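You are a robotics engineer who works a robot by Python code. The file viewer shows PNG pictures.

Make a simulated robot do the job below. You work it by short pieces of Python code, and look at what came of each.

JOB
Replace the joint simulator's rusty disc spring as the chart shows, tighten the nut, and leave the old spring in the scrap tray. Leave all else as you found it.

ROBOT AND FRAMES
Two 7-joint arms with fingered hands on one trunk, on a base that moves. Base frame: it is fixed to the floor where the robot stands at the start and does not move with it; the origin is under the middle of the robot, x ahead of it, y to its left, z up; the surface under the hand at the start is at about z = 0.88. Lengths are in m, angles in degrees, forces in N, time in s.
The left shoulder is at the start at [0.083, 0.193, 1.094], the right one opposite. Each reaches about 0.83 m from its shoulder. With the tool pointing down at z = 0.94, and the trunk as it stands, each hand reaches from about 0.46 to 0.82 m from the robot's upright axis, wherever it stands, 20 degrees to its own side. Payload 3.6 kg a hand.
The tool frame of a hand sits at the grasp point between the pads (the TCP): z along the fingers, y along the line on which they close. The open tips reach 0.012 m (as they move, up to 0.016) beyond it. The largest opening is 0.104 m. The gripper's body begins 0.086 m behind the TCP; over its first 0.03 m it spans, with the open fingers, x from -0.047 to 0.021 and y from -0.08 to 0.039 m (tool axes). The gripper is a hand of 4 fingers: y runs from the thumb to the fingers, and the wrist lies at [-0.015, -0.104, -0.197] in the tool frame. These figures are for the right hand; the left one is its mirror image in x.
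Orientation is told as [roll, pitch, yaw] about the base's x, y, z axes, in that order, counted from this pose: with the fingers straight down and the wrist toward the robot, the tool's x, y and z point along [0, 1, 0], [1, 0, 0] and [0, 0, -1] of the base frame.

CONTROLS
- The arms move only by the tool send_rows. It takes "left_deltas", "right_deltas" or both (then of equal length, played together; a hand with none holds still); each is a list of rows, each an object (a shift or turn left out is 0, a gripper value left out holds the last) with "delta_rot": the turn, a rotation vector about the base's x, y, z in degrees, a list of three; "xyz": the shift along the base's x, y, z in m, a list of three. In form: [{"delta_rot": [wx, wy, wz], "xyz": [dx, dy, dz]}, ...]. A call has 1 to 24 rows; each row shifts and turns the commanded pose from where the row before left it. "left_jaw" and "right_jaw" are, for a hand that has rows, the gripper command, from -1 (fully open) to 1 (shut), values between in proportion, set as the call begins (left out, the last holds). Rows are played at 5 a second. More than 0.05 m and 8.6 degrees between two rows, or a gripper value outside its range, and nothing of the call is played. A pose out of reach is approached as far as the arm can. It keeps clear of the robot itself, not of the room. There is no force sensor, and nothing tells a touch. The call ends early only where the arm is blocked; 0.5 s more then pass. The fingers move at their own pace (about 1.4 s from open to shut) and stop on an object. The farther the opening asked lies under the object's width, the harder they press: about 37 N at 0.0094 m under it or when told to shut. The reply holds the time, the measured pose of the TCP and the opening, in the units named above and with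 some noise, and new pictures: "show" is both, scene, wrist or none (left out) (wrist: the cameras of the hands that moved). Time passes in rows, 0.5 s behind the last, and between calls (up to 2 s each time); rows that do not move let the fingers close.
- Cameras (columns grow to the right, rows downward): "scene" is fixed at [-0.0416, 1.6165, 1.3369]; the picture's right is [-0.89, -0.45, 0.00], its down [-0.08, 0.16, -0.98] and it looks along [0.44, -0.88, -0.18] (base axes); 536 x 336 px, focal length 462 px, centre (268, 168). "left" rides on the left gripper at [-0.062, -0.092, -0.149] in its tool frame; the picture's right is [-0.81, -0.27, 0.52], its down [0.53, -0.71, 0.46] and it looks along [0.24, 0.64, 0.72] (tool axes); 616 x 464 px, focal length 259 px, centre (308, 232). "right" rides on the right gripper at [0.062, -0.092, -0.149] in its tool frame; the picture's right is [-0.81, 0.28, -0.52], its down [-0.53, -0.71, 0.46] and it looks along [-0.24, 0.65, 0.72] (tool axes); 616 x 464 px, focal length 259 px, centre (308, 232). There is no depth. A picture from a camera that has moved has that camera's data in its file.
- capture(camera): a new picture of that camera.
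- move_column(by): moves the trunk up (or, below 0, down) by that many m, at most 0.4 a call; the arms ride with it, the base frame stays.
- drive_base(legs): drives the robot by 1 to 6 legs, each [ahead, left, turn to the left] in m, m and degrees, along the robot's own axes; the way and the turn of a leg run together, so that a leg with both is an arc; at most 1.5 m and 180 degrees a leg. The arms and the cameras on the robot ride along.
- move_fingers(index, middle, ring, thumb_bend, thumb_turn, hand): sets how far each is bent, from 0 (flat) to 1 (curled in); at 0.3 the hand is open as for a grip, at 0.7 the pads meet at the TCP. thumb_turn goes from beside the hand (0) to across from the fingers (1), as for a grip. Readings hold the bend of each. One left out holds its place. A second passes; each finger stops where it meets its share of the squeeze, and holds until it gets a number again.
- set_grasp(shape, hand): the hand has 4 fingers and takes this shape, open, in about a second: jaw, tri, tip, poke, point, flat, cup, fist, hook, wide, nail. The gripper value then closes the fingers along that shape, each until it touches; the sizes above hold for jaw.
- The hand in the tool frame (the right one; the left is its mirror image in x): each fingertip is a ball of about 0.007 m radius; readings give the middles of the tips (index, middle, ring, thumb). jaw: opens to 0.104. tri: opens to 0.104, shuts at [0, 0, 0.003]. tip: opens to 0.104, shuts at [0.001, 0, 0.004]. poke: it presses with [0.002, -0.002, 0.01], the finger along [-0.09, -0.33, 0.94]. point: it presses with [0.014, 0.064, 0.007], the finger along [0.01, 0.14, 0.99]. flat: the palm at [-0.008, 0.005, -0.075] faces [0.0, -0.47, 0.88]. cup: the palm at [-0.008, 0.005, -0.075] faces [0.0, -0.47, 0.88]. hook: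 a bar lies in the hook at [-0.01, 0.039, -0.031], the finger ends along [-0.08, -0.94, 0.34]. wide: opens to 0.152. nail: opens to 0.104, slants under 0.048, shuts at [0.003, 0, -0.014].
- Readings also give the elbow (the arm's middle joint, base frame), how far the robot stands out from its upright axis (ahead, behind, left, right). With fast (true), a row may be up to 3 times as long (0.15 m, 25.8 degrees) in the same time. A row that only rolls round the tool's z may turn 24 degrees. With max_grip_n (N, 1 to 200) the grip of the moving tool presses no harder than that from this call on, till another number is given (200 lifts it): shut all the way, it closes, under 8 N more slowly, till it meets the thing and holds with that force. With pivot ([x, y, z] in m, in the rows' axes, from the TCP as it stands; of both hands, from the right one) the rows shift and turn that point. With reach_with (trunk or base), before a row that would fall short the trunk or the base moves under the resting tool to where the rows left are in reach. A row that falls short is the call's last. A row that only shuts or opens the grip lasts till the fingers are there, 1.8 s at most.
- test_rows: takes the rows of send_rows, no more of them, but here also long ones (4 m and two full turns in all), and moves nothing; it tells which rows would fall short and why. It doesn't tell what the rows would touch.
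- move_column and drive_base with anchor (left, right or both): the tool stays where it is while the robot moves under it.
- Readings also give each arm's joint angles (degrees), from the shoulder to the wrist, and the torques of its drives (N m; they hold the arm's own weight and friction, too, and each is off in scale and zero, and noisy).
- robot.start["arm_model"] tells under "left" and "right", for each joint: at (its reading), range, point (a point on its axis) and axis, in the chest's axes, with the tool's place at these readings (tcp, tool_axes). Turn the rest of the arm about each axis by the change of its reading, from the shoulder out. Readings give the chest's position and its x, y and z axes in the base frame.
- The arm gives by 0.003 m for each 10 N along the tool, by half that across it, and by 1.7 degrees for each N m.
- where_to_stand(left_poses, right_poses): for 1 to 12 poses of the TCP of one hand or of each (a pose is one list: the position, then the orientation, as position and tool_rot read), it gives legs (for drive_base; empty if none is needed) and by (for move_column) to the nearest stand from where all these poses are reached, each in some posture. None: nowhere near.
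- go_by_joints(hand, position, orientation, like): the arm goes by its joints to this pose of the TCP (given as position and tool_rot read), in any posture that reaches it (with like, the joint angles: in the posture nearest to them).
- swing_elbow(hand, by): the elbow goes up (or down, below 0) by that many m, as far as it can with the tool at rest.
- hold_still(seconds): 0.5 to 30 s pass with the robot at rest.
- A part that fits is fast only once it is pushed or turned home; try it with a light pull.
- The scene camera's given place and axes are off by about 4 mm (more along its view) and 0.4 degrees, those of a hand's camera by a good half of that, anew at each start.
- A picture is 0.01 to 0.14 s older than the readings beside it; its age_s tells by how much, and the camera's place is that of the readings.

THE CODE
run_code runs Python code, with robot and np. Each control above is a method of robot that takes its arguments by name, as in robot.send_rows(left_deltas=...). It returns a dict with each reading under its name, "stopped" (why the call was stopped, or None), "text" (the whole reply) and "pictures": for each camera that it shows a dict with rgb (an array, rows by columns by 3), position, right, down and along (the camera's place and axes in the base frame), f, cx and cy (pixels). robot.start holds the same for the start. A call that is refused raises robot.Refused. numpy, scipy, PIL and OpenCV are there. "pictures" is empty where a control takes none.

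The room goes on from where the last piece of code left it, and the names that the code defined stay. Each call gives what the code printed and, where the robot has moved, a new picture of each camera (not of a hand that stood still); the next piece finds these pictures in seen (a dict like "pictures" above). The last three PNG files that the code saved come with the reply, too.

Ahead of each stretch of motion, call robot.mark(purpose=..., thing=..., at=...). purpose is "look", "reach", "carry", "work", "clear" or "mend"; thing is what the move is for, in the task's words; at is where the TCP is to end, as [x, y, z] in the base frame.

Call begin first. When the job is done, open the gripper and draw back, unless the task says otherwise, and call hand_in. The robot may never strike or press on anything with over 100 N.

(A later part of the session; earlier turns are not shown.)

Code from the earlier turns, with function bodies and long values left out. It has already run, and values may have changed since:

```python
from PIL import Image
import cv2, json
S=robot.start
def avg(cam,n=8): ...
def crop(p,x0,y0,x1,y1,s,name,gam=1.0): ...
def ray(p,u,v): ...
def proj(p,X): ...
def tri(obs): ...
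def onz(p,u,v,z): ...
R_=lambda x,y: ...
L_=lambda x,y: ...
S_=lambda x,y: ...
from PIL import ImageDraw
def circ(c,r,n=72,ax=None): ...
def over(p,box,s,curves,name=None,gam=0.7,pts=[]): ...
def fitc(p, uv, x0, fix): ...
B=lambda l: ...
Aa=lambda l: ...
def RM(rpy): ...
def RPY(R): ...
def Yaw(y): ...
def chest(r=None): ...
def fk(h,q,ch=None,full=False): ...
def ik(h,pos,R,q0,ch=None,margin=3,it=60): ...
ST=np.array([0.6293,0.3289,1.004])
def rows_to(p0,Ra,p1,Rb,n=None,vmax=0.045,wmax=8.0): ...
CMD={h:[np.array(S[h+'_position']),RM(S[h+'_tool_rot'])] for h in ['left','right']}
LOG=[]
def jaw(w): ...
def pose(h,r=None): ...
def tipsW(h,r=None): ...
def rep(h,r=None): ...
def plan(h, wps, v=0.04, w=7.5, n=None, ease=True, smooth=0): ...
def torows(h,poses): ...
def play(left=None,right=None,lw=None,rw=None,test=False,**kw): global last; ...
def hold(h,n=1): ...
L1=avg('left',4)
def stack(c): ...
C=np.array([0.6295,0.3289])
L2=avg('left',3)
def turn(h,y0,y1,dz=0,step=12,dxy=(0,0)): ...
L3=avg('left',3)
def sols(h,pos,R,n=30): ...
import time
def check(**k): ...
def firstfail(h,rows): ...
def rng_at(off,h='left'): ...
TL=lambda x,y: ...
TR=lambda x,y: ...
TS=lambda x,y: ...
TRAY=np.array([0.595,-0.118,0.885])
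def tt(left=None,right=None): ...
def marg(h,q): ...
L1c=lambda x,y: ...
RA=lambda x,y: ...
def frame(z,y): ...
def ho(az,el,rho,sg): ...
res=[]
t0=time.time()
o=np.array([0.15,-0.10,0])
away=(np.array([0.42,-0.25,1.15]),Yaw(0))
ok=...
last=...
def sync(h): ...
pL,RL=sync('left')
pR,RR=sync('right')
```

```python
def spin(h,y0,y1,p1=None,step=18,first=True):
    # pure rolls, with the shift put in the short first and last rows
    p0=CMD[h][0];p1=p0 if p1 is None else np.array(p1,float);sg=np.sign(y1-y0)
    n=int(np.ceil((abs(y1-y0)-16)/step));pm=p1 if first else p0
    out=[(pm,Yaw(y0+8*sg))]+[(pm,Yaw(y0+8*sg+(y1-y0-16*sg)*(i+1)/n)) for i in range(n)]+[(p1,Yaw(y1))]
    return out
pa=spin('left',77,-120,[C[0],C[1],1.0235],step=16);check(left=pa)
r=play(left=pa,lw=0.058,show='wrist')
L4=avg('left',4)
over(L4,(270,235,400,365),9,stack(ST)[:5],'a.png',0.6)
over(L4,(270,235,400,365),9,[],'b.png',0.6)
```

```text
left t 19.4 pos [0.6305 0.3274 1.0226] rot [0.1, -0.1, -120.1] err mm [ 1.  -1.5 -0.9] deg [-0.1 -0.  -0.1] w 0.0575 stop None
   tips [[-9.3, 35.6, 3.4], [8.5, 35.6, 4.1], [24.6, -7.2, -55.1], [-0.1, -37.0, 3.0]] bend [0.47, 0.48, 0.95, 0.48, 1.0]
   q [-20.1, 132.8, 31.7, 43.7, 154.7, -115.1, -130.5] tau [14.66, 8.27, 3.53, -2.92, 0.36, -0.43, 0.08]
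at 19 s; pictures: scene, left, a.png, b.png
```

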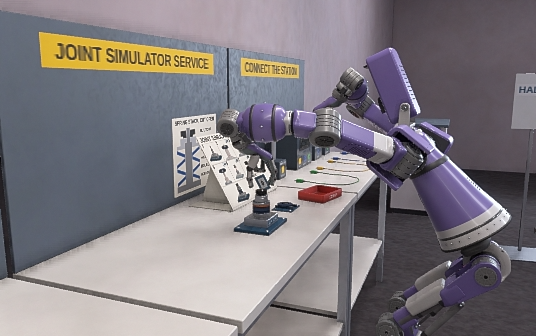

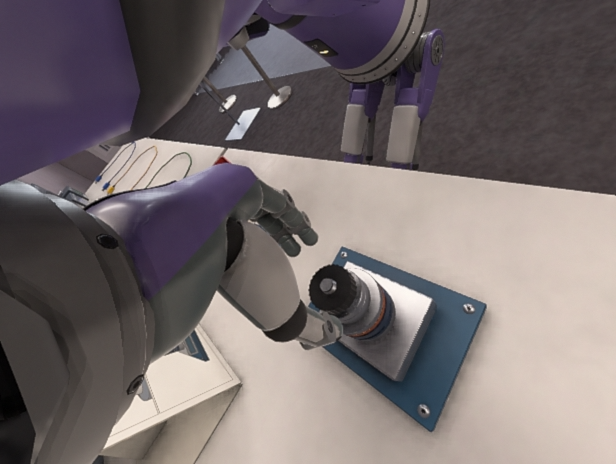

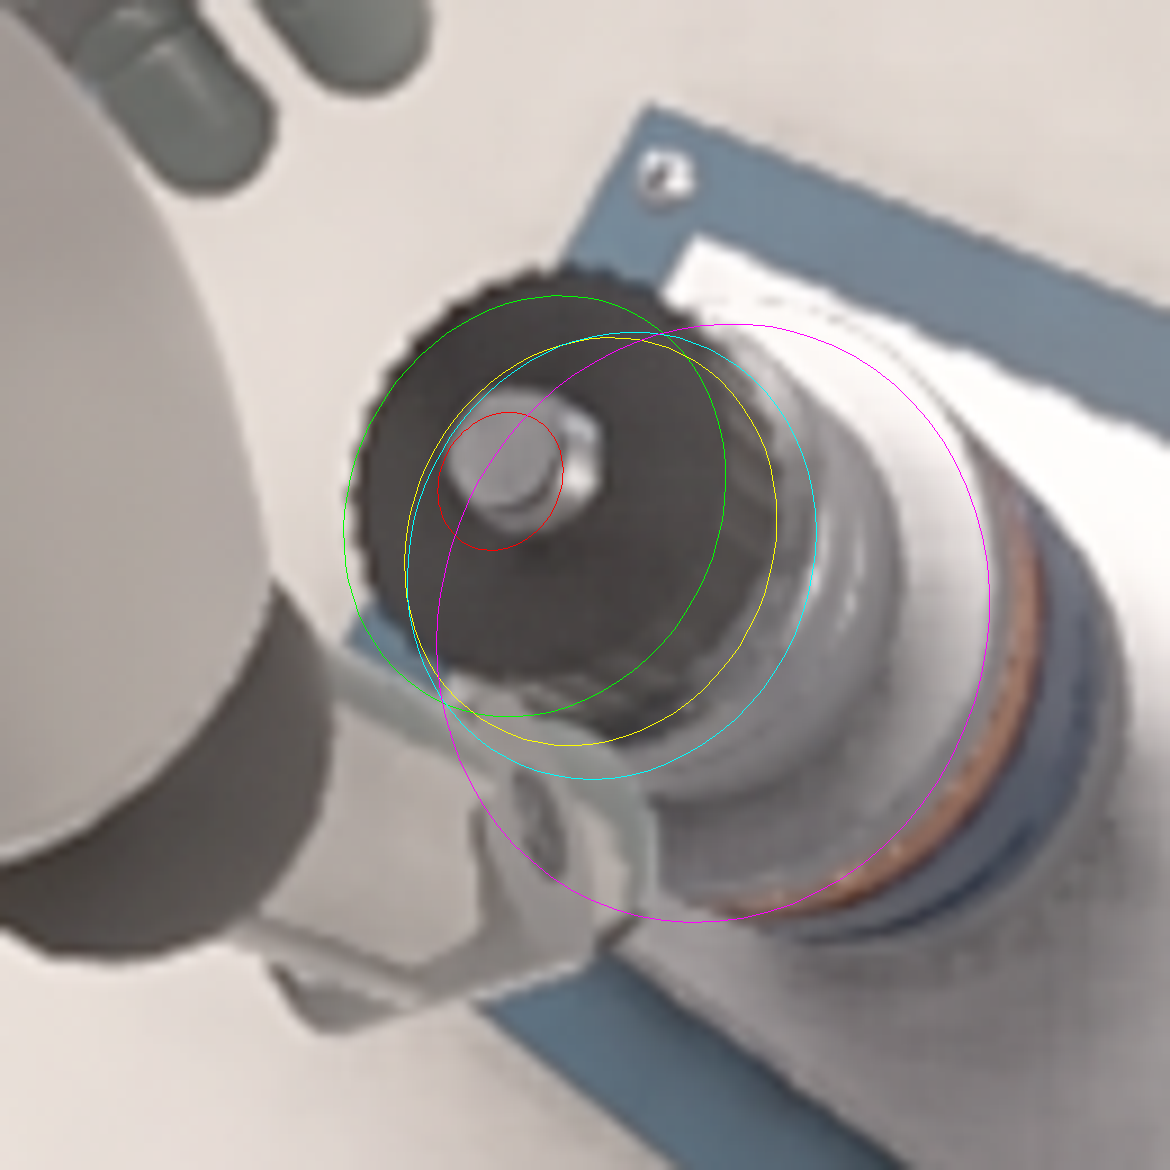

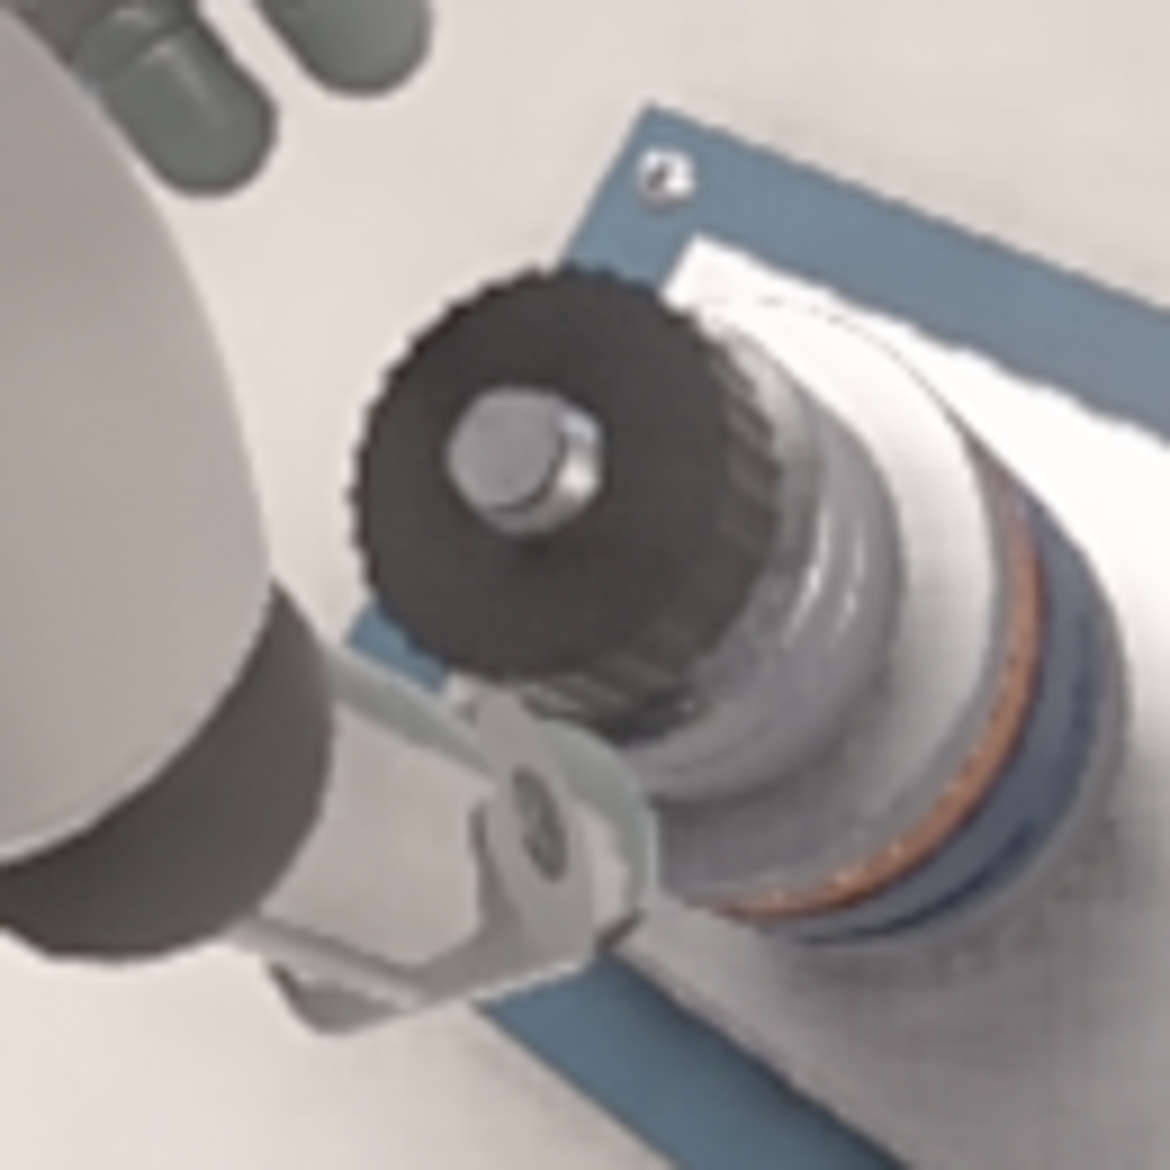

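```python
from scipy.ndimage import map_coordinates
def gray(p): return p['rgb'].astype(float).mean(2)
def samp(p,X,g=None):
    uv=proj(p,X.reshape(-1,3));g=gray(p) if g is None else g
    return map_coordinates(g,[uv[:,1]-0.5,uv[:,0]-0.5],order=3,mode='nearest').reshape(X.shape[:-1])
def topview(p,c,z,half=0.025,n=500):
    a=np.linspace(-half,half,n);X=np.stack([c[0]-a[:,None]+0*a[None,:],c[1]-a[None,:]+0*a[:,None],np.full((n,n),z)],-1)
    uv=proj(p,X.reshape(-1,3))
    im=np.stack([map_coordinates(p['rgb'][...,k].astype(float),[uv[:,1]-0.5,uv[:,0]-0.5],order=3,mode='nearest').reshape(n,n) for k in range(3)],-1)
    return (255*(np.clip(im,0,255)/255)**0.6).astype(np.uint8)
Image.fromarray(np.vstack([np.hstack([topview(p,C,0.9995,n=600) for p in (L1,L2)]),np.hstack([topview(p,C,0.9995,n=600) for p in (L3,L4)])])).save('a.png')
```

```text
at 19 s; pictures: a.png
```

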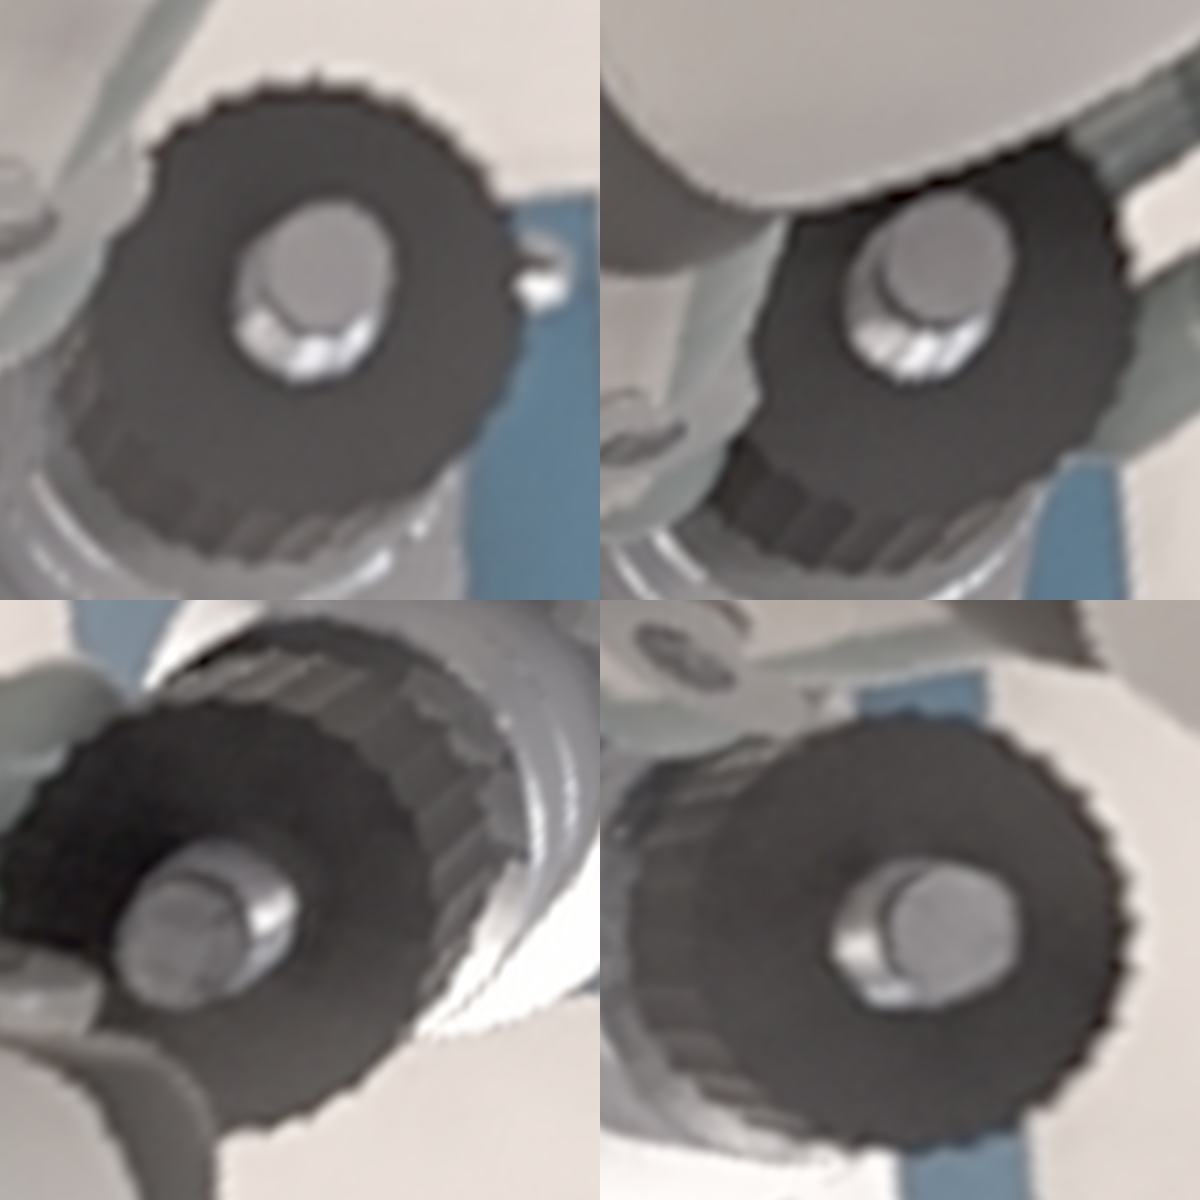

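```python
def centre(h='left',r=None):
    r=r or last;t=np.array(r[h+'_fingertips'])[[0,1,3]]
    A=2*(t[1:,:2]-t[0,:2]);b=(t[1:,:2]**2).sum(1)-(t[0,:2]**2).sum();c=np.linalg.solve(A,b)
    ct=np.r_[c,t[:,2].mean()];p,R=pose(h,r)
    print('   grip centre tool mm',np.round(ct*1000,1),'R',round(np.linalg.norm(t[0,:2]-c)*1000,1),'world',p+R@ct);return ct,p+R@ct
robot.mark(purpose='reach',thing='nut',at=[C[0],C[1],0.9985])
play(left=plan('left',[([C[0],C[1],0.9985],Yaw(-120))],n=3))
play(left=hold('left'),lw=0.020,max_grip_n=200);centre()
robot.mark(purpose='work',thing='nut',at=[C[0],C[1],0.999])
pa=turn('left',-120,-37.5,dz=0.0004,step=7.5);check(left=pa)
r=play(left=pa,show='wrist');centre()
L5=avg('left',3)
Image.fromarray(np.hstack([topview(p,C,0.9995,n=600) for p in (L4,L5)])).save('a.png')
```

```text
left t 20.5 pos [0.6282 0.3275 0.9976] rot [-0.1, 0.1, -120.1] err mm [-1.3 -1.4 -0.9] deg [ 0.1  0.  -0.1] w 0.0575 stop None
   tips [[-9.3, 35.6, 3.4], [8.5, 35.6, 4.1], [24.6, -7.2, -55.1], [-0.1, -37.0, 3.0]] bend [0.47, 0.48, 0.95, 0.48, 1.0]
   q [-21.3, 130.1, 34.8, 47.8, 151.5, -111.9, -129.2] tau [14.32, 6.96, 3.81, -2.55, 0.38, -0.43, 0.07]
left t 21.8 pos [0.6298 0.3301 0.9976] rot [-0.1, 0.2, -120.0] err mm [ 0.3  1.2 -0.9] deg [ 0.2 -0.   0. ] w 0.0261 stop None
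   tips [[-8.0, 21.4, 2.7], [9.2, 19.5, 2.3], [25.1, -7.2, -61.4], [1.4, -23.1, 2.9]] bend [0.6, 0.62, 0.99, 0.58, 1.0]
   q [-21.4, 130.2, 34.8, 47.5, 151.4, -111.9, -129.3] tau [14.02, 7.6, 4.06, -1.77, 0.88, -1.27, 0.19]
   grip centre tool mm [-1.7 -0.5  2.6] R 22.8 world [0.6286 0.3314 0.995 ]
left t 24.9 pos [0.6345 0.3312 0.9971] rot [-0.3, -0.3, -37.7] err mm [ 5.   2.3 -1.8] deg [-0.4 -0.1 -0.2] w 0.0193 stop None
   tips [[-9.0, 18.1, 4.2], [9.5, 14.8, 2.5], [24.7, -4.2, -66.2], [15.9, -13.0, -0.8]] bend [0.61, 0.65, 1.0, 0.62, 1.0]
   q [19.2, 99.8, 22.4, 89.3, 121.5, -67.7, -37.2] tau [7.66, 13.21, 6.09, 3.19, 2.41, -2.61, 0.61]
   grip centre tool mm [-3.2 -2.8  2. ] R 21.7 world [0.6304 0.3304 0.9951]
at 25 s; pictures: scene, left, a.png
```

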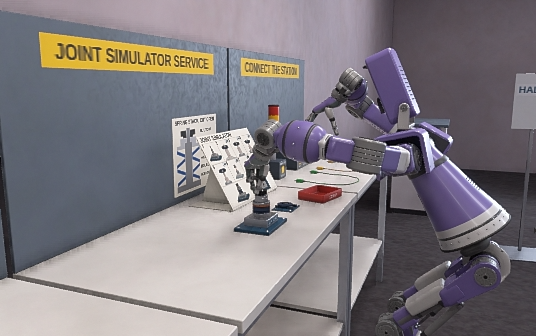

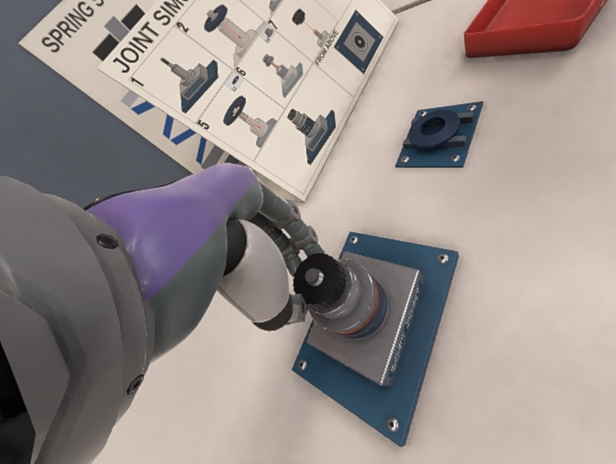

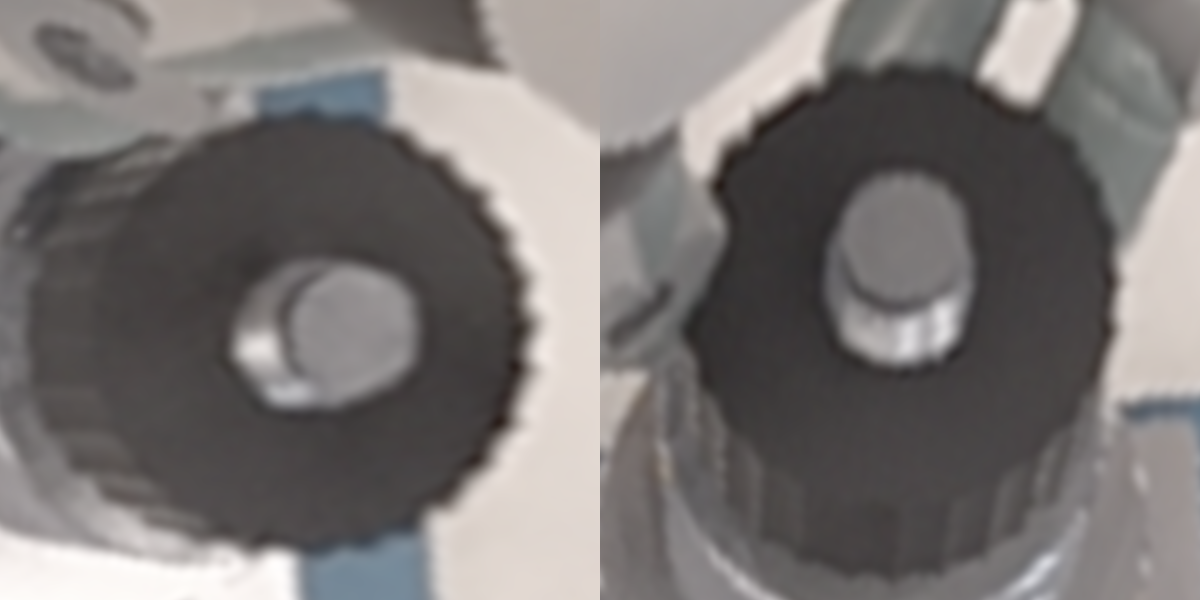

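```python
def knurl(p,z=0.9995,c0=None,plot=None):
    # outline of the nut's top on the side away from the camera -> centre, tooth phase
    c=np.array(C if c0 is None else c0,float);g=gray(p)
    az=np.arctan2(*(c-p['position'][:2])[::-1])
    for it in range(4):
        th=az+np.radians(np.arange(-85,85,0.75));rr=np.arange(0.013,0.023,0.0001)
        X=np.stack([c[0]+np.cos(th)[:,None]*rr,c[1]+np.sin(th)[:,None]*rr,np.full((len(th),len(rr)),z)],-1)
        v=samp(p,X,g);lo=v[:,:15].mean(1);hi=v[:,-15:].mean(1)
        ok=(hi-lo>22)&(lo<60);ed=[]
        for i in range(len(th)):
            k=np.argmax(v[i]>0.5*(lo[i]+hi[i]));ed.append(rr[k])
        ed=np.array(ed);ok&=(ed>0.0135)
        for _ in range(3):
            A=np.stack([np.cos(th),np.sin(th),np.ones_like(th)],1);s=np.linalg.lstsq(A[ok],ed[ok],rcond=None)[0];rs=ed-A@s;ok&=np.abs(rs)<max(0.0006,2.5*rs[ok].std())
        c=c+s[:2]
    out={n:(rs[ok]*np.exp(-1j*n*th[ok])).mean() for n in range(18,40)}
    nb=max(out,key=lambda n:abs(out[n]))
    return c,s[2],nb,{n:(round(abs(out[n])*2000,2),round((-np.degrees(np.angle(out[n]))/n)%(360/n),1)) for n in (24,nb)},ok.sum()
for nm,p in [('L1',L1),('L2',L2),('L3',L3),('L4',L4),('L5',L5)]: print(nm,knurl(p))
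for r_ in LOG: print(r_['clock'],r_['left_joint angles'],r_['left_joint torques'])
# gravity fit on free readings
def regress(h,r):
    p,R,ps,axs=fk(h,r[h+'_joint angles'],chest(r),True);g=np.array([0,0,9.81]);Y=np.zeros((7,5))
    for j in range(7):
        f=lambda X:axs[j]@np.cross(X-ps[j],g)
        if j<3:Y[j,0]=f(ps[3])
        if j<5:Y[j,1]=f(ps[5])
        Y[j,2]=f(p+R@[0.01,-0.04,-0.12]);Y[j,3]=axs[j]@np.cross(R[:,1],g);Y[j,4]=axs[j]@np.cross(R[:,2],g)
    J=np.array([np.r_[np.cross(a,p-o),a] for a,o in zip(axs,ps)])
    return Y,J
free=[S,LOG[0],LOG[1],LOG[4],LOG[5],LOG[6]]
Ys=np.vstack([regress('left',r)[0] for r in free]);ts=np.concatenate([r['left_joint torques'] for r in free])
W=np.array([1,1,1,1.5,5,5,15]);Wt=np.tile(W,len(free))
gp=np.linalg.lstsq(Ys*Wt[:,None],ts*Wt,rcond=None)[0];print(gp,np.round((ts-Ys@gp).reshape(-1,7),2))
def wrench(r=None,h='left'):
    r=r or last;Y,J=regress(h,r);d=np.array(r[h+'_joint torques'])-Y@gp
    Jr=J[:,[0,1,2,5]];x=np.linalg.lstsq(Jr*W[:,None],d*W,rcond=None)[0]
    print('   F(hand on thing)',np.round(x[:3],1),'Mz',round(x[3],2),'resid',np.round(d-Jr@x,2))
for r_ in LOG: print(r_['clock'],end='');wrench(r_)
```

```text
L1 (array([0.6296, 0.3281]), np.float64(0.01827025887012371), 28, {24: (np.float64(0.04), np.float64(7.0)), 28: (np.float64(0.19), np.float64(11.7))}, np.int64(207))
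L2 (array([0.6065, 0.3092]), np.float64(0.03700603775464675), 19, {24: (np.float64(0.13), np.float64(7.0)), 19: (np.float64(0.21), np.float64(17.7))}, np.int64(66))
L3 (array([0.632 , 0.3315]), np.float64(0.020385163551509915), 18, {24: (np.float64(0.33), np.float64(11.4)), 18: (np.float64(0.68), np.float64(15.3))}, np.int64(174))
L4 (array([0.6268, 0.3282]), np.float64(0.018733864283212873), 29, {24: (np.float64(0.01), np.float64(1.2)), 29: (np.float64(0.22), np.float64(10.4))}, np.int64(219))
L5 (array([0.6314, 0.3284]), np.float64(0.018064674693529636), 35, {24: (np.float64(0.04), np.float64(12.8)), 35: (np.float64(0.15), np.float64(2.0))}, np.int64(196))
3.6 [-35.0, 142.9, 62.7, 30.3, 146.9, -90.5, -76.3] [17.73, 3.02, 3.43, -1.53, 0.53, 0.19, 0.08]
4.8 [-38.0, 138.4, 67.8, 38.4, 141.8, -85.2, -74.8] [17.17, 2.64, 4.36, -1.16, 0.65, 0.18, 0.05]
6.7 [-38.0, 138.3, 67.7, 38.5, 141.8, -85.1, -74.8] [17.94, 3.93, 4.82, -1.65, 0.74, 0.18, 0.05]
10.4 [-44.6, 146.2, 86.6, 62.0, 61.8, -113.5, 110.0] [18.71, 13.3, 9.07, 4.56, 3.71, -0.87, -0.51]
11.5 [-37.5, 141.8, 80.6, 69.6, 66.4, -106.8, 99.9] [16.7, 2.34, 5.93, -1.11, -0.58, -0.19, 0.01]
19.4 [-20.1, 132.8, 31.7, 43.7, 154.7, -115.1, -130.5] [14.66, 8.27, 3.53, -2.92, 0.36, -0.43, 0.08]
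20.5 [-21.3, 130.1, 34.8, 47.8, 151.5, -111.9, -129.2] [14.32, 6.96, 3.81, -2.55, 0.38, -0.43, 0.07]
21.8 [-21.4, 130.2, 34.8, 47.5, 151.4, -111.9, -129.3] [14.02, 7.6, 4.06, -1.77, 0.88, -1.27, 0.19]
24.9 [19.2, 99.8, 22.4, 89.3, 121.5, -67.7, -37.2] [7.66, 13.21, 6.09, 3.19, 2.41, -2.61, 0.61]
[ 3.0588 -0.331   2.2515 -0.0799 -1.6266] [[ 0.72  0.04 -0.01 -0.1  -0.09  0.04 -0.  ]
 [ 0.19 -0.37 -0.49  0.35 -0.04  0.1   0.05]
 [-0.07 -0.43 -0.34  0.35  0.03  0.09 -0.  ]
 [-0.55  0.14  0.17 -0.07  0.02 -0.11 -0.01]
 [ 0.53  0.97 -0.22  0.06  0.03  0.04  0.01]
 [ 0.37 -0.22 -0.38  0.19 -0.05  0.03  0.03]]
3.6   F(hand on thing) [ 0.2  0.  -0.3] Mz 0.07 resid [ 0.36 -0.31 -0.41  0.4   0.    0.02  0.  ]
4.8   F(hand on thing) [ 0.3 -0.2 -0.4] Mz 0.01 resid [ 0.13 -0.56 -0.3   0.29  0.03  0.02 -0.  ]
6.7   F(hand on thing) [ 0.5 -0.3  0.8] Mz -0.01 resid [ 0.21  0.59 -0.22 -0.11 -0.04 -0.01  0.  ]
10.4   F(hand on thing) [ -9.4 -22.7   4. ] Mz 0.17 resid [-0.6   1.68 -0.23 -0.43 -0.11 -0.07 -0.  ]
11.5   F(hand on thing) [-0.4  0.1 -0.4] Mz 0.01 resid [-0.3   0.28  0.32 -0.06 -0.03 -0.02 -0.  ]
19.4   F(hand on thing) [ 0.4 -0.   0.8] Mz 0.01 resid [ 0.2   0.79 -0.4   0.19 -0.04  0.01  0.  ]
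20.5   F(hand on thing) [-0.1  0.2 -0.1] Mz 0.03 resid [ 0.42 -0.11 -0.31  0.24 -0.    0.02  0.  ]
21.8   F(hand on thing) [-3.5 -3.   0.6] Mz 0.05 resid [ 0.16  0.3  -0.24  0.12 -0.02  0.01  0.  ]
24.9   F(hand on thing) [-14.8  -8.4   1.3] Mz 0.13 resid [ 0.73 -0.63 -0.1   0.28 -0.04  0.    0.  ]
at 25 s; pictures: none, as the robot has not moved
```

```python
def protr(p,z=0.9995,c0=None,show=False):
    g=gray(p);c=np.array(C if c0 is None else c0,float)
    d=c-p['position'][:2];d/=np.linalg.norm(d);e=np.array([-d[1],d[0]])
    a=np.arange(-0.012,0.018,0.00005);b=np.arange(-0.011,0.011,0.00005)
    X=np.zeros((len(a),len(b),3));X[...,:2]=c+a[:,None,None]*d+b[None,:,None]*e;X[...,2]=z
    v=samp(p,X,g)
    from scipy import ndimage as ni
    ia=np.argmin(abs(a-0.004));ib=np.argmin(abs(b))
    top=np.median(v[ia-20:ia+20,ib-20:ib+20]);dark=np.percentile(v,25)
    m=v>(dark+0.45*(top-dark));m=ni.binary_closing(m,iterations=15);lab,n=ni.label(m);m=lab==lab[ia,ib]
    wd=m.sum(1)*0.05;cb=b[np.nonzero(m)[1]].mean()
    k=np.argmin(abs(b-cb));col=m[:,k-20:k+21]
    far=np.mean([a[np.nonzero(col[:,j])[0][-1]] for j in range(41)]);near=np.mean([a[np.nonzero(col[:,j])[0][0]] for j in range(41)])
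    tan=np.linalg.norm(c+d*far-p['position'][:2])/(p['position'][2]-z)
    return dict(len=round((far-near)*1000,2),wid=round(wd.max(),2),tan=round(tan,3),h=round(((far-near)*1000-11)/tan,2),base=c+d*(near+0.006)+e*cb),v,m
ims=[]
for nm,p in [('L1',L1),('L2',L2),('L3',L3),('L4',L4),('L5',L5)]:
    o,v,m=protr(p);print(nm,o);im=np.clip(v*1.3,0,255).astype(np.uint8);im=np.stack([im]*3,-1);ed=m^cv2.erode(m.astype(np.uint8),np.ones((3,3))).astype(bool);im[ed]=[255,0,0];ims.append(im[::-1])
Image.fromarray(np.hstack(ims)).resize((1650,450)).save('a.png')
```

```text
L1 {'len': np.float64(15.12), 'wid': np.float64(12.7), 'tan': np.float64(0.644), 'h': np.float64(6.4), 'base': array([0.629 , 0.3284])}
L2 {'len': np.float64(16.09), 'wid': np.float64(12.6), 'tan': np.float64(0.834), 'h': np.float64(6.1), 'base': array([0.6288, 0.3275])}
L3 {'len': np.float64(4.86), 'wid': np.float64(5.5), 'tan': np.float64(0.721), 'h': np.float64(-8.52), 'base': array([0.6254, 0.334 ])}
L4 {'len': np.float64(15.21), 'wid': np.float64(11.85), 'tan': np.float64(0.692), 'h': np.float64(6.08), 'base': array([0.6264, 0.3284])}
L5 {'len': np.float64(15.99), 'wid': np.float64(12.15), 'tan': np.float64(0.799), 'h': np.float64(6.25), 'base': array([0.63 , 0.329])}
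at 25 s; pictures: a.png
```

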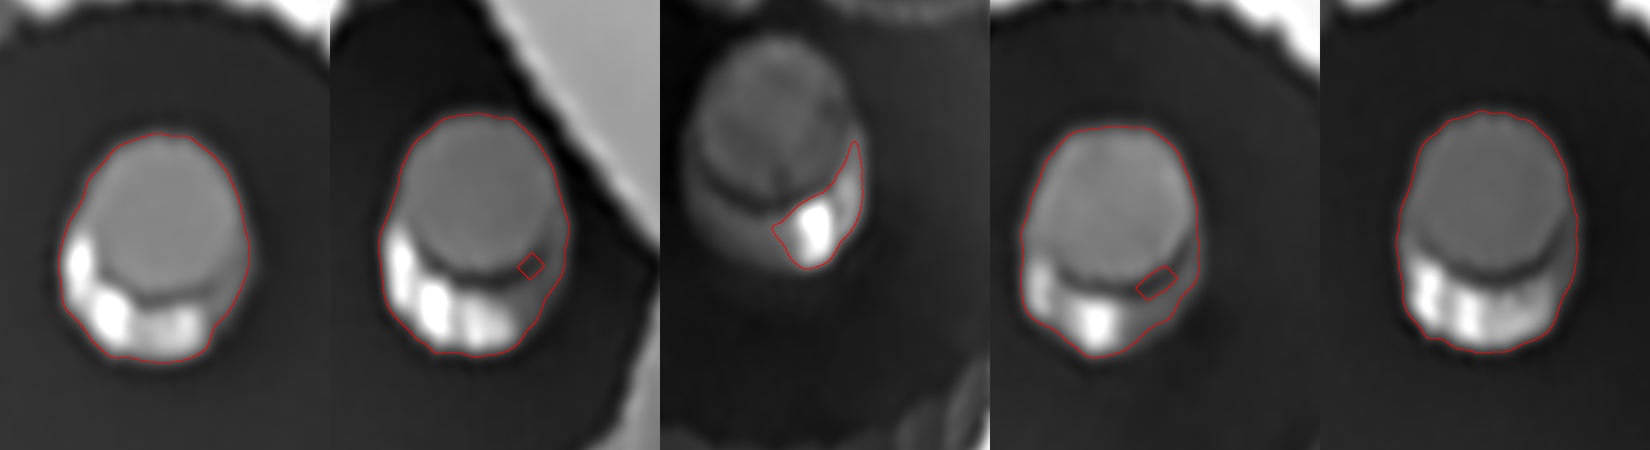

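```python
def side(p,base,ztop=0.9995):
    az=np.degrees(np.arctan2(*(p['position'][:2]-base)[::-1]))
    th=np.radians(np.arange(0,360,0.25));zz=np.arange(ztop+0.002,ztop-0.014,-0.0001)
    X=np.stack([base[0]+0.018*np.cos(th)[None]+0*zz[:,None],base[1]+0.018*np.sin(th)[None]+0*zz[:,None],zz[:,None]+0*th[None]],-1)
    v=samp(p,X);vis=np.abs((np.degrees(th)-az+180)%360-180)<60
    v[:,~vis]=0
    pr=v[45:95].mean(0);from scipy.ndimage import gaussian_filter1d as gf
    return v,vis,pr
rows_=[]
for nm,p,b in [('L1',L1,None),('L2',L2,None),('L3',L3,np.array([0.6312,0.3328])),('L4',L4,None),('L5',L5,None)]:
    b=protr(p)[0]['base'] if b is None else b
    v,vis,pr=side(p,b);m=np.median(pr[vis]);rows_.append(np.clip((v-m)*6+128,0,255)*vis)
im=Image.fromarray(np.vstack(rows_).astype(np.uint8)).convert('RGB');d=ImageDraw.Draw(im)
for a in range(0,360,30): d.line([(a*4,0),(a*4,12)],fill='red');d.text((a*4+2,12),str(a),fill='yellow')
im.save('a.png')
S5=avg('scene',4);crop(S5,235,160,295,225,16,'b.png',0.6)
over(L5,(250,215,390,345),9,[],'c.png',0.6,pts=tipsW('left'))
```

```text
at 25 s; pictures: a.png, b.png, c.png
```

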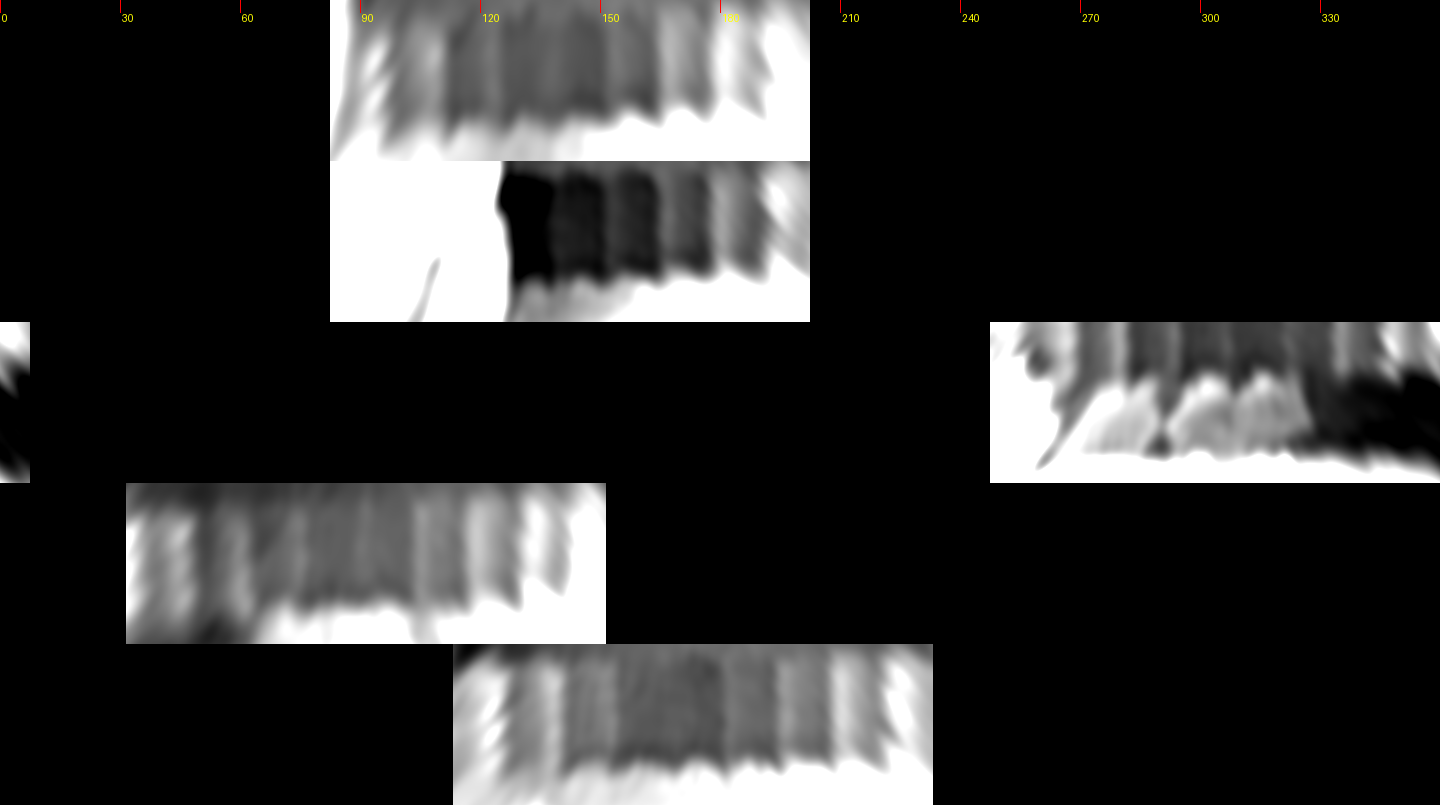

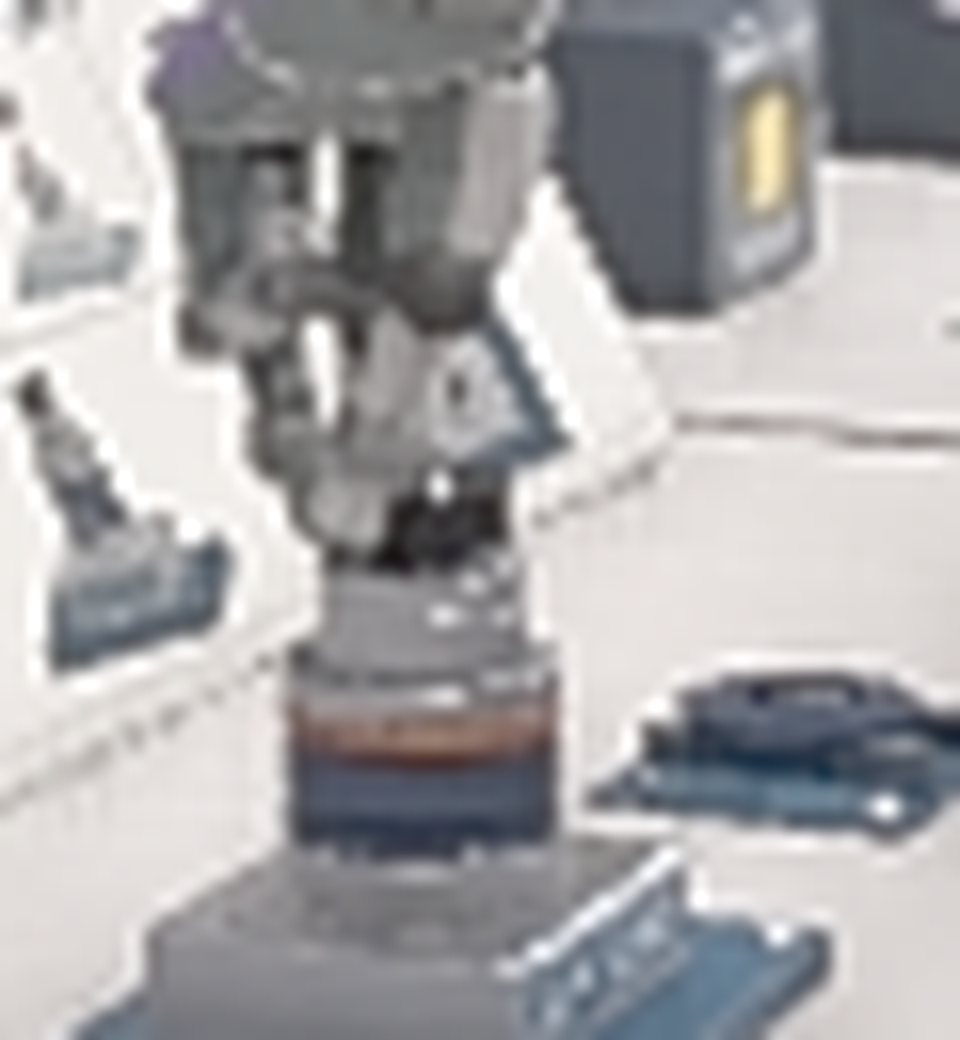

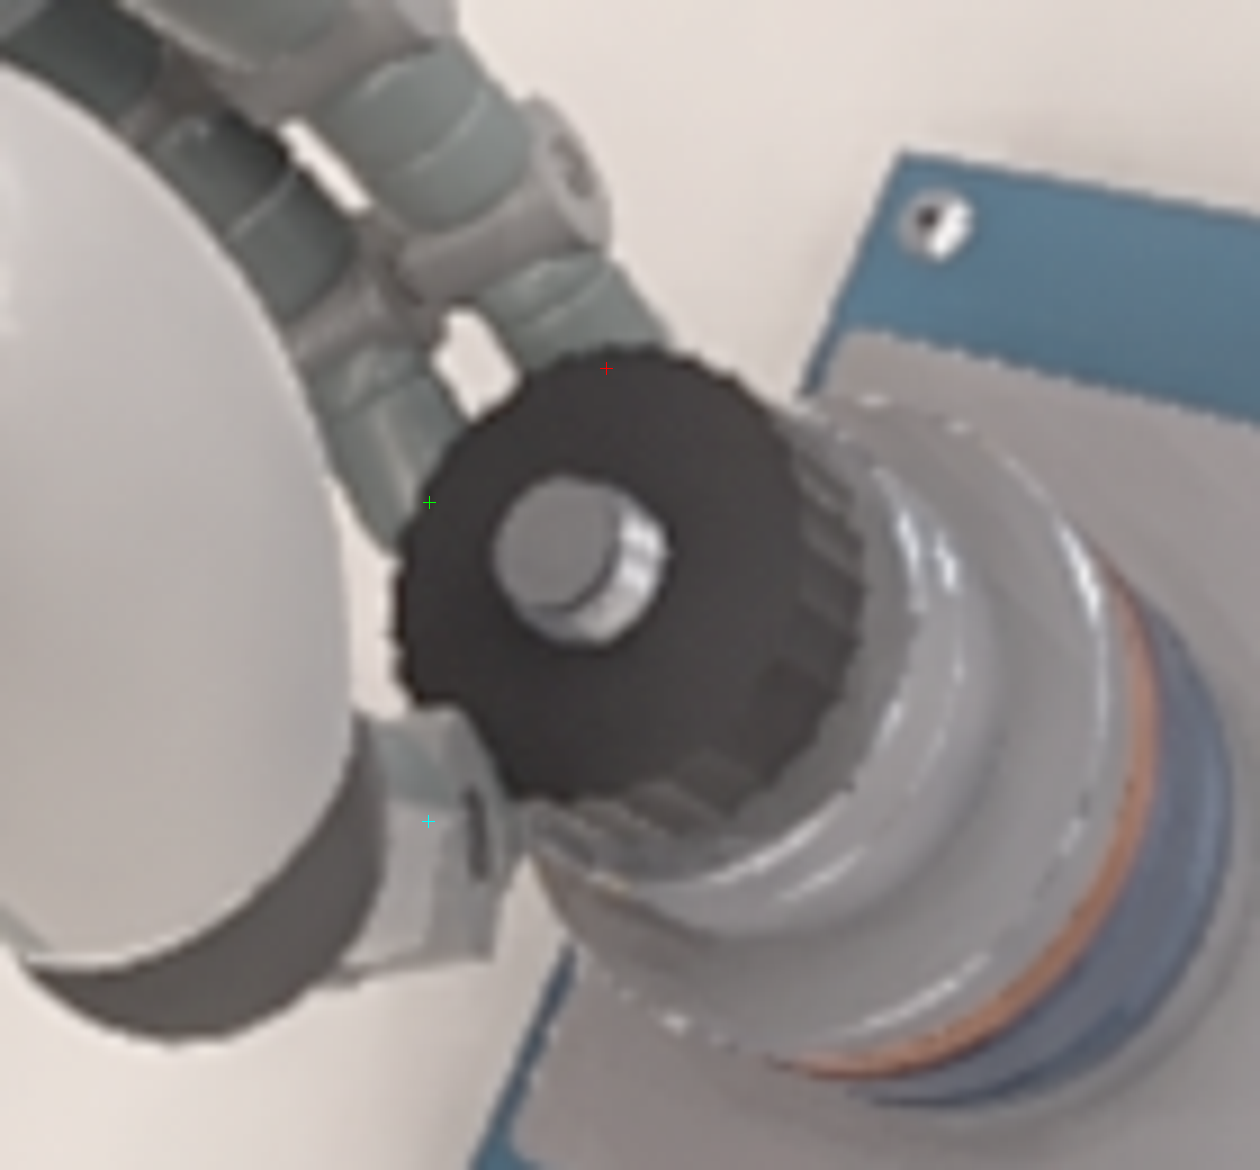

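```python
from scipy.ndimage import gaussian_filter1d as gf
NT=26
def phase(p,ztop=0.9995,base=None):
    b=protr(p,ztop)[0]['base'] if base is None else base
    v,vis,pr=side(p,b,ztop);th=np.arange(0,360,0.25)
    az=np.degrees(np.arctan2(*(p['position'][:2]-b)[::-1]));da=(th-az+180)%360-180
    g=np.gradient(gf(np.log(pr+5),2));g=g*np.sign(da)*(np.abs(da)<42)*(np.abs(da)>6)
    g=np.clip(g,0,np.percentile(g[np.abs(da)<42],95))
    z=(g*np.exp(1j*NT*np.radians(th))).sum()
    return round(np.degrees(np.angle(z))/NT%(360/NT),1),round(abs(z)/g.sum(),2)
for nm,p in [('L1',L1),('L2',L2),('L4',L4),('L5',L5)]: print(nm,phase(p))
C=np.array([0.6295,0.3302])
robot.mark(purpose='mend',thing='nut',at=[C[0],C[1],0.9985])
play(left=[(np.r_[C,0.9985],Yaw(-45)),(np.r_[C,0.9985],Yaw(-53)),(np.r_[C,0.9985],Yaw(-60))],lw=0.052);wrench()
play(left=hold('left'),lw=0.018);centre();wrench()
PP=[avg('left',3)];print(phase(PP[-1]),protr(PP[-1])[0])
robot.mark(purpose='work',thing='nut',at=[C[0],C[1],0.9985])
for y in [-54,-48]:
    play(left=[(CMD['left'][0],Yaw(y))]);centre();wrench()
    PP.append(avg('left',3));print(phase(PP[-1]),protr(PP[-1])[0])
rows_=[]
for p in PP:
    v,vis,pr=side(p,protr(p)[0]['base']);m=np.median(pr[vis]);rows_.append(np.clip((v-m)*6+128,0,255)*vis)
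Image.fromarray(np.vstack(rows_).astype(np.uint8)).save('a.png')
```

```text
L1 (np.float64(12.9), np.float64(0.74))
L2 (np.float64(13.1), np.float64(0.48))
L4 (np.float64(6.3), np.float64(0.76))
L5 (np.float64(1.1), np.float64(0.77))
left t 26.0 pos [0.6297 0.3306 0.9982] rot [0.1, -0.2, -60.1] err mm [ 0.2  0.4 -0.3] deg [-0.1 -0.2 -0.1] w 0.0458 stop None
   tips [[-8.6, 31.8, 3.3], [9.1, 32.0, 3.6], [25.2, -6.1, -61.6], [5.7, -30.5, 2.0]] bend [0.51, 0.51, 0.99, 0.58, 1.0]
   q [5.0, 107.4, 28.4, 77.9, 138.9, -76.4, -66.9] tau [9.11, 13.47, 7.0, -1.56, 0.61, 0.12, 0.05]
   F(hand on thing) [-0.2  0.2  0.7] Mz -0.02 resid [-0.29  0.45  0.14 -0.02 -0.01 -0.01  0.  ]
left t 27.3 pos [0.6287 0.3306 0.9969] rot [0.1, 0.1, -60.1] err mm [-0.8  0.4 -1.6] deg [ 0.1 -0.  -0.1] w 0.0267 stop None
   tips [[-8.8, 20.0, 2.6], [9.2, 19.7, 1.3], [25.2, -6.1, -61.6], [1.1, -23.3, 1.4]] bend [0.6, 0.61, 0.99, 0.58, 1.0]
   q [5.1, 107.5, 28.3, 77.7, 138.8, -76.6, -66.9] tau [9.37, 14.24, 7.37, -0.6, 1.41, 0.79, 0.11]
   grip centre tool mm [-0.1 -0.8  1.8] R 22.5 world [0.6282 0.3312 0.9951]
   F(hand on thing) [ 3.2 -3.9 -0.1] Mz 0.03 resid [-0.06  0.63 -0.24  0.01 -0.01 -0.    0.  ]
(np.float64(0.2), np.float64(0.13)) {'len': np.float64(16.23), 'wid': np.float64(12.55), 'tan': np.float64(0.832), 'h': np.float64(6.29), 'base': array([0.6289, 0.3277])}
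left t 28.1 pos [0.6287 0.3301 0.997 ] rot [-0.2, 0.0, -54.5] err mm [-0.8 -0.1 -1.5] deg [-0.1  0.2 -0.5] w 0.025 stop None
   tips [[-10.1, 20.1, 4.7], [7.6, 21.4, 3.8], [25.0, -4.1, -64.7], [2.8, -22.8, 0.8]] bend [0.6, 0.6, 1.0, 0.58, 1.0]
   q [8.8, 105.3, 26.8, 80.9, 135.1, -73.9, -59.8] tau [9.39, 14.41, 6.98, -0.11, 1.21, 1.17, 0.21]
   grip centre tool mm [ 0.3 -0.2  3.1] R 22.8 world [0.6288 0.3304 0.9939]
   F(hand on thing) [ 4.3 -4.2 -1.1] Mz 0.19 resid [ 0.65  0.55 -0.53  0.4  -0.06  0.01  0.  ]
(np.float64(13.3), np.float64(0.18)) {'len': np.float64(16.08), 'wid': np.float64(12.2), 'tan': np.float64(0.832), 'h': np.float64(6.11), 'base': array([0.6298, 0.3301])}
left t 28.8 pos [0.6287 0.3301 0.997 ] rot [-0.3, 0.2, -48.9] err mm [-0.8 -0.1 -1.5] deg [-0.   0.4 -0.9] w 0.0252 stop None
   tips [[-8.8, 20.7, 3.2], [9.9, 19.7, 3.5], [24.8, -3.7, -65.7], [3.7, -23.0, 1.5]] bend [0.6, 0.61, 1.0, 0.58, 1.0]
   q [12.4, 103.6, 25.1, 83.9, 130.9, -71.6, -52.3] tau [9.36, 13.77, 7.62, -0.7, 1.23, 1.25, 0.26]
   grip centre tool mm [-0.6 -0.6  2.7] R 22.8 world [0.6279 0.3302 0.9943]
   F(hand on thing) [ 3.5 -3.6  0.2] Mz 0.26 resid [ 0.43 -0.41 -0.3   0.    0.01  0.01 -0.  ]
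(np.float64(13.4), np.float64(0.26)) {'len': np.float64(15.92), 'wid': np.float64(12.2), 'tan': np.float64(0.819), 'h': np.float64(6.0), 'base': array([0.63 , 0.328])}
at 29 s; pictures: scene, left, a.png
```

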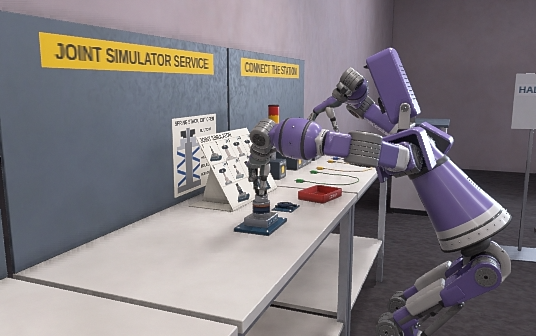

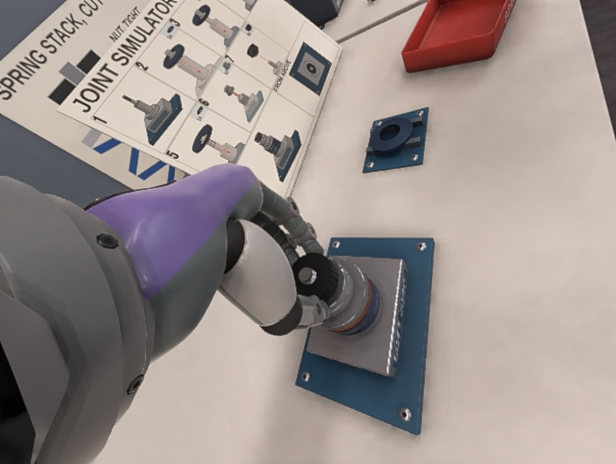

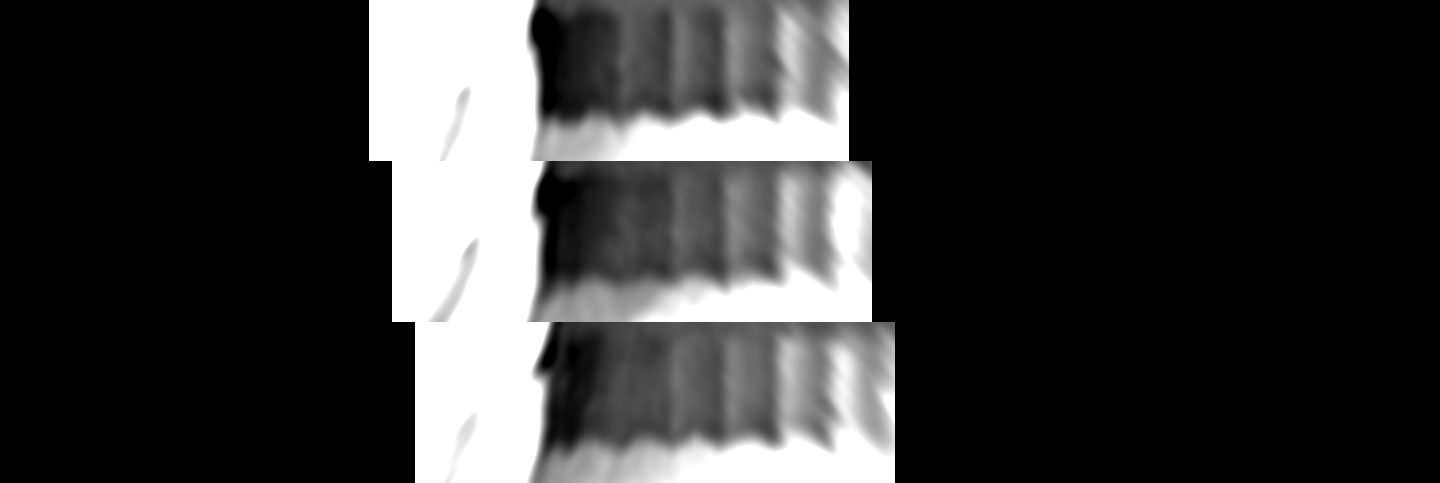

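```python
def orbit(y0,y1,off0,off1,z0,z1,step=6,n=None,ease=False,ramp=None):
    n=n or int(np.ceil(abs(y1-y0)/step+(1.1 if ease else 0)));wt=np.ones(n)
    if ease: wt[0]=wt[-1]=0.45
    u=np.cumsum(wt)/wt.sum();out=[]
    for a in u:
        R=Yaw(y0+(y1-y0)*a);b=a if ramp is None else min(1,a*abs(y1-y0)/ramp);o=np.array(off0)*(1-b)+np.array(off1)*b
        out.append((np.r_[C,z0+(z1-z0)*a]+R[:,0]*o[0]+R[:,1]*o[1],R))
    return out
def look(n=3):
    p=avg('left',n);PP.append(p);o=protr(p,ZT)[0];print('   nut h',o['h'],'base',o['base'],'phase',phase(p,ZT));return p
def strips(k,name='a.png'):
    rows_=[]
    for p in PP[-k:]:
        v,vis,pr=side(p,protr(p,ZT)[0]['base'],ZT);m=np.median(pr[vis]);rows_.append(np.clip((v-m)*6+128,0,255)*vis)
    im=Image.fromarray(np.vstack(rows_).astype(np.uint8)).convert('RGB');d=ImageDraw.Draw(im)
    for a in range(26):
        for j in range(len(rows_)): d.line([(a*1440/26,161*j),(a*1440/26,161*j+14)],fill='red')
    im.save(name)
ZT=0.9995
pa=orbit(-48,-36,(0,0),(-0.004,0),0.9985,0.9985);check(left=pa)
play(left=pa);centre();wrench();look()
pa=orbit(-36,-27,(-0.004,0),(-0.004,0),0.9985,0.9985);check(left=pa)
play(left=pa);centre();wrench();look()
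strips(3)
```

```text
left t 29.7 pos [0.6279 0.3284 0.9962] rot [-0.1, 0.2, -37.0] err mm [ 0.8  1.4 -2.3] deg [ 0.   0.2 -1. ] w 0.0249 stop None
   tips [[-8.3, 19.0, 3.3], [10.5, 20.0, 3.1], [24.8, -3.7, -65.7], [10.2, -22.3, 1.8]] bend [0.61, 0.6, 1.0, 0.58, 1.0]
   q [25.0, 99.4, 17.7, 91.4, 120.0, -68.2, -35.0] tau [6.94, 13.95, 7.35, 0.89, 1.92, 0.18, 0.65]
   grip centre tool mm [ 2.2 -1.1  2.7] R 22.7 world [0.6283 0.3308 0.9935]
   F(hand on thing) [-2.2 -7.1 -0.3] Mz 0.41 resid [-0.37 -0.05  0.17 -0.26  0.04 -0.   -0.  ]
   nut h 6.29 base [0.6303 0.3278] phase (np.float64(1.1), np.float64(0.68))
left t 30.6 pos [0.6307 0.332  0.9974] rot [0.1, 0.1, -27.4] err mm [ 3.   5.4 -1.1] deg [ 0.1  0.  -0.4] w 0.0249 stop None
   tips [[-7.1, 21.1, 3.6], [10.5, 18.5, 3.4], [24.8, -3.7, -65.7], [-1.4, -23.7, 2.8]] bend [0.59, 0.62, 1.0, 0.57, 1.0]
   q [31.4, 95.9, 15.2, 95.6, 110.1, -68.0, -21.1] tau [5.97, 13.24, 6.64, 4.66, 3.91, -0.12, 0.74]
   grip centre tool mm [-1.4 -0.9  3.3] R 22.8 world [0.6292 0.3312 0.9941]
   F(hand on thing) [ -4.3 -16.5  -1.4] Mz 0.09 resid [-0.36  0.35 -0.17 -0.35  0.06  0.01 -0.  ]
   nut h 6.13 base [0.6318 0.3296] phase (np.float64(3.3), np.float64(0.39))
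at 31 s; pictures: scene, left, a.png
```

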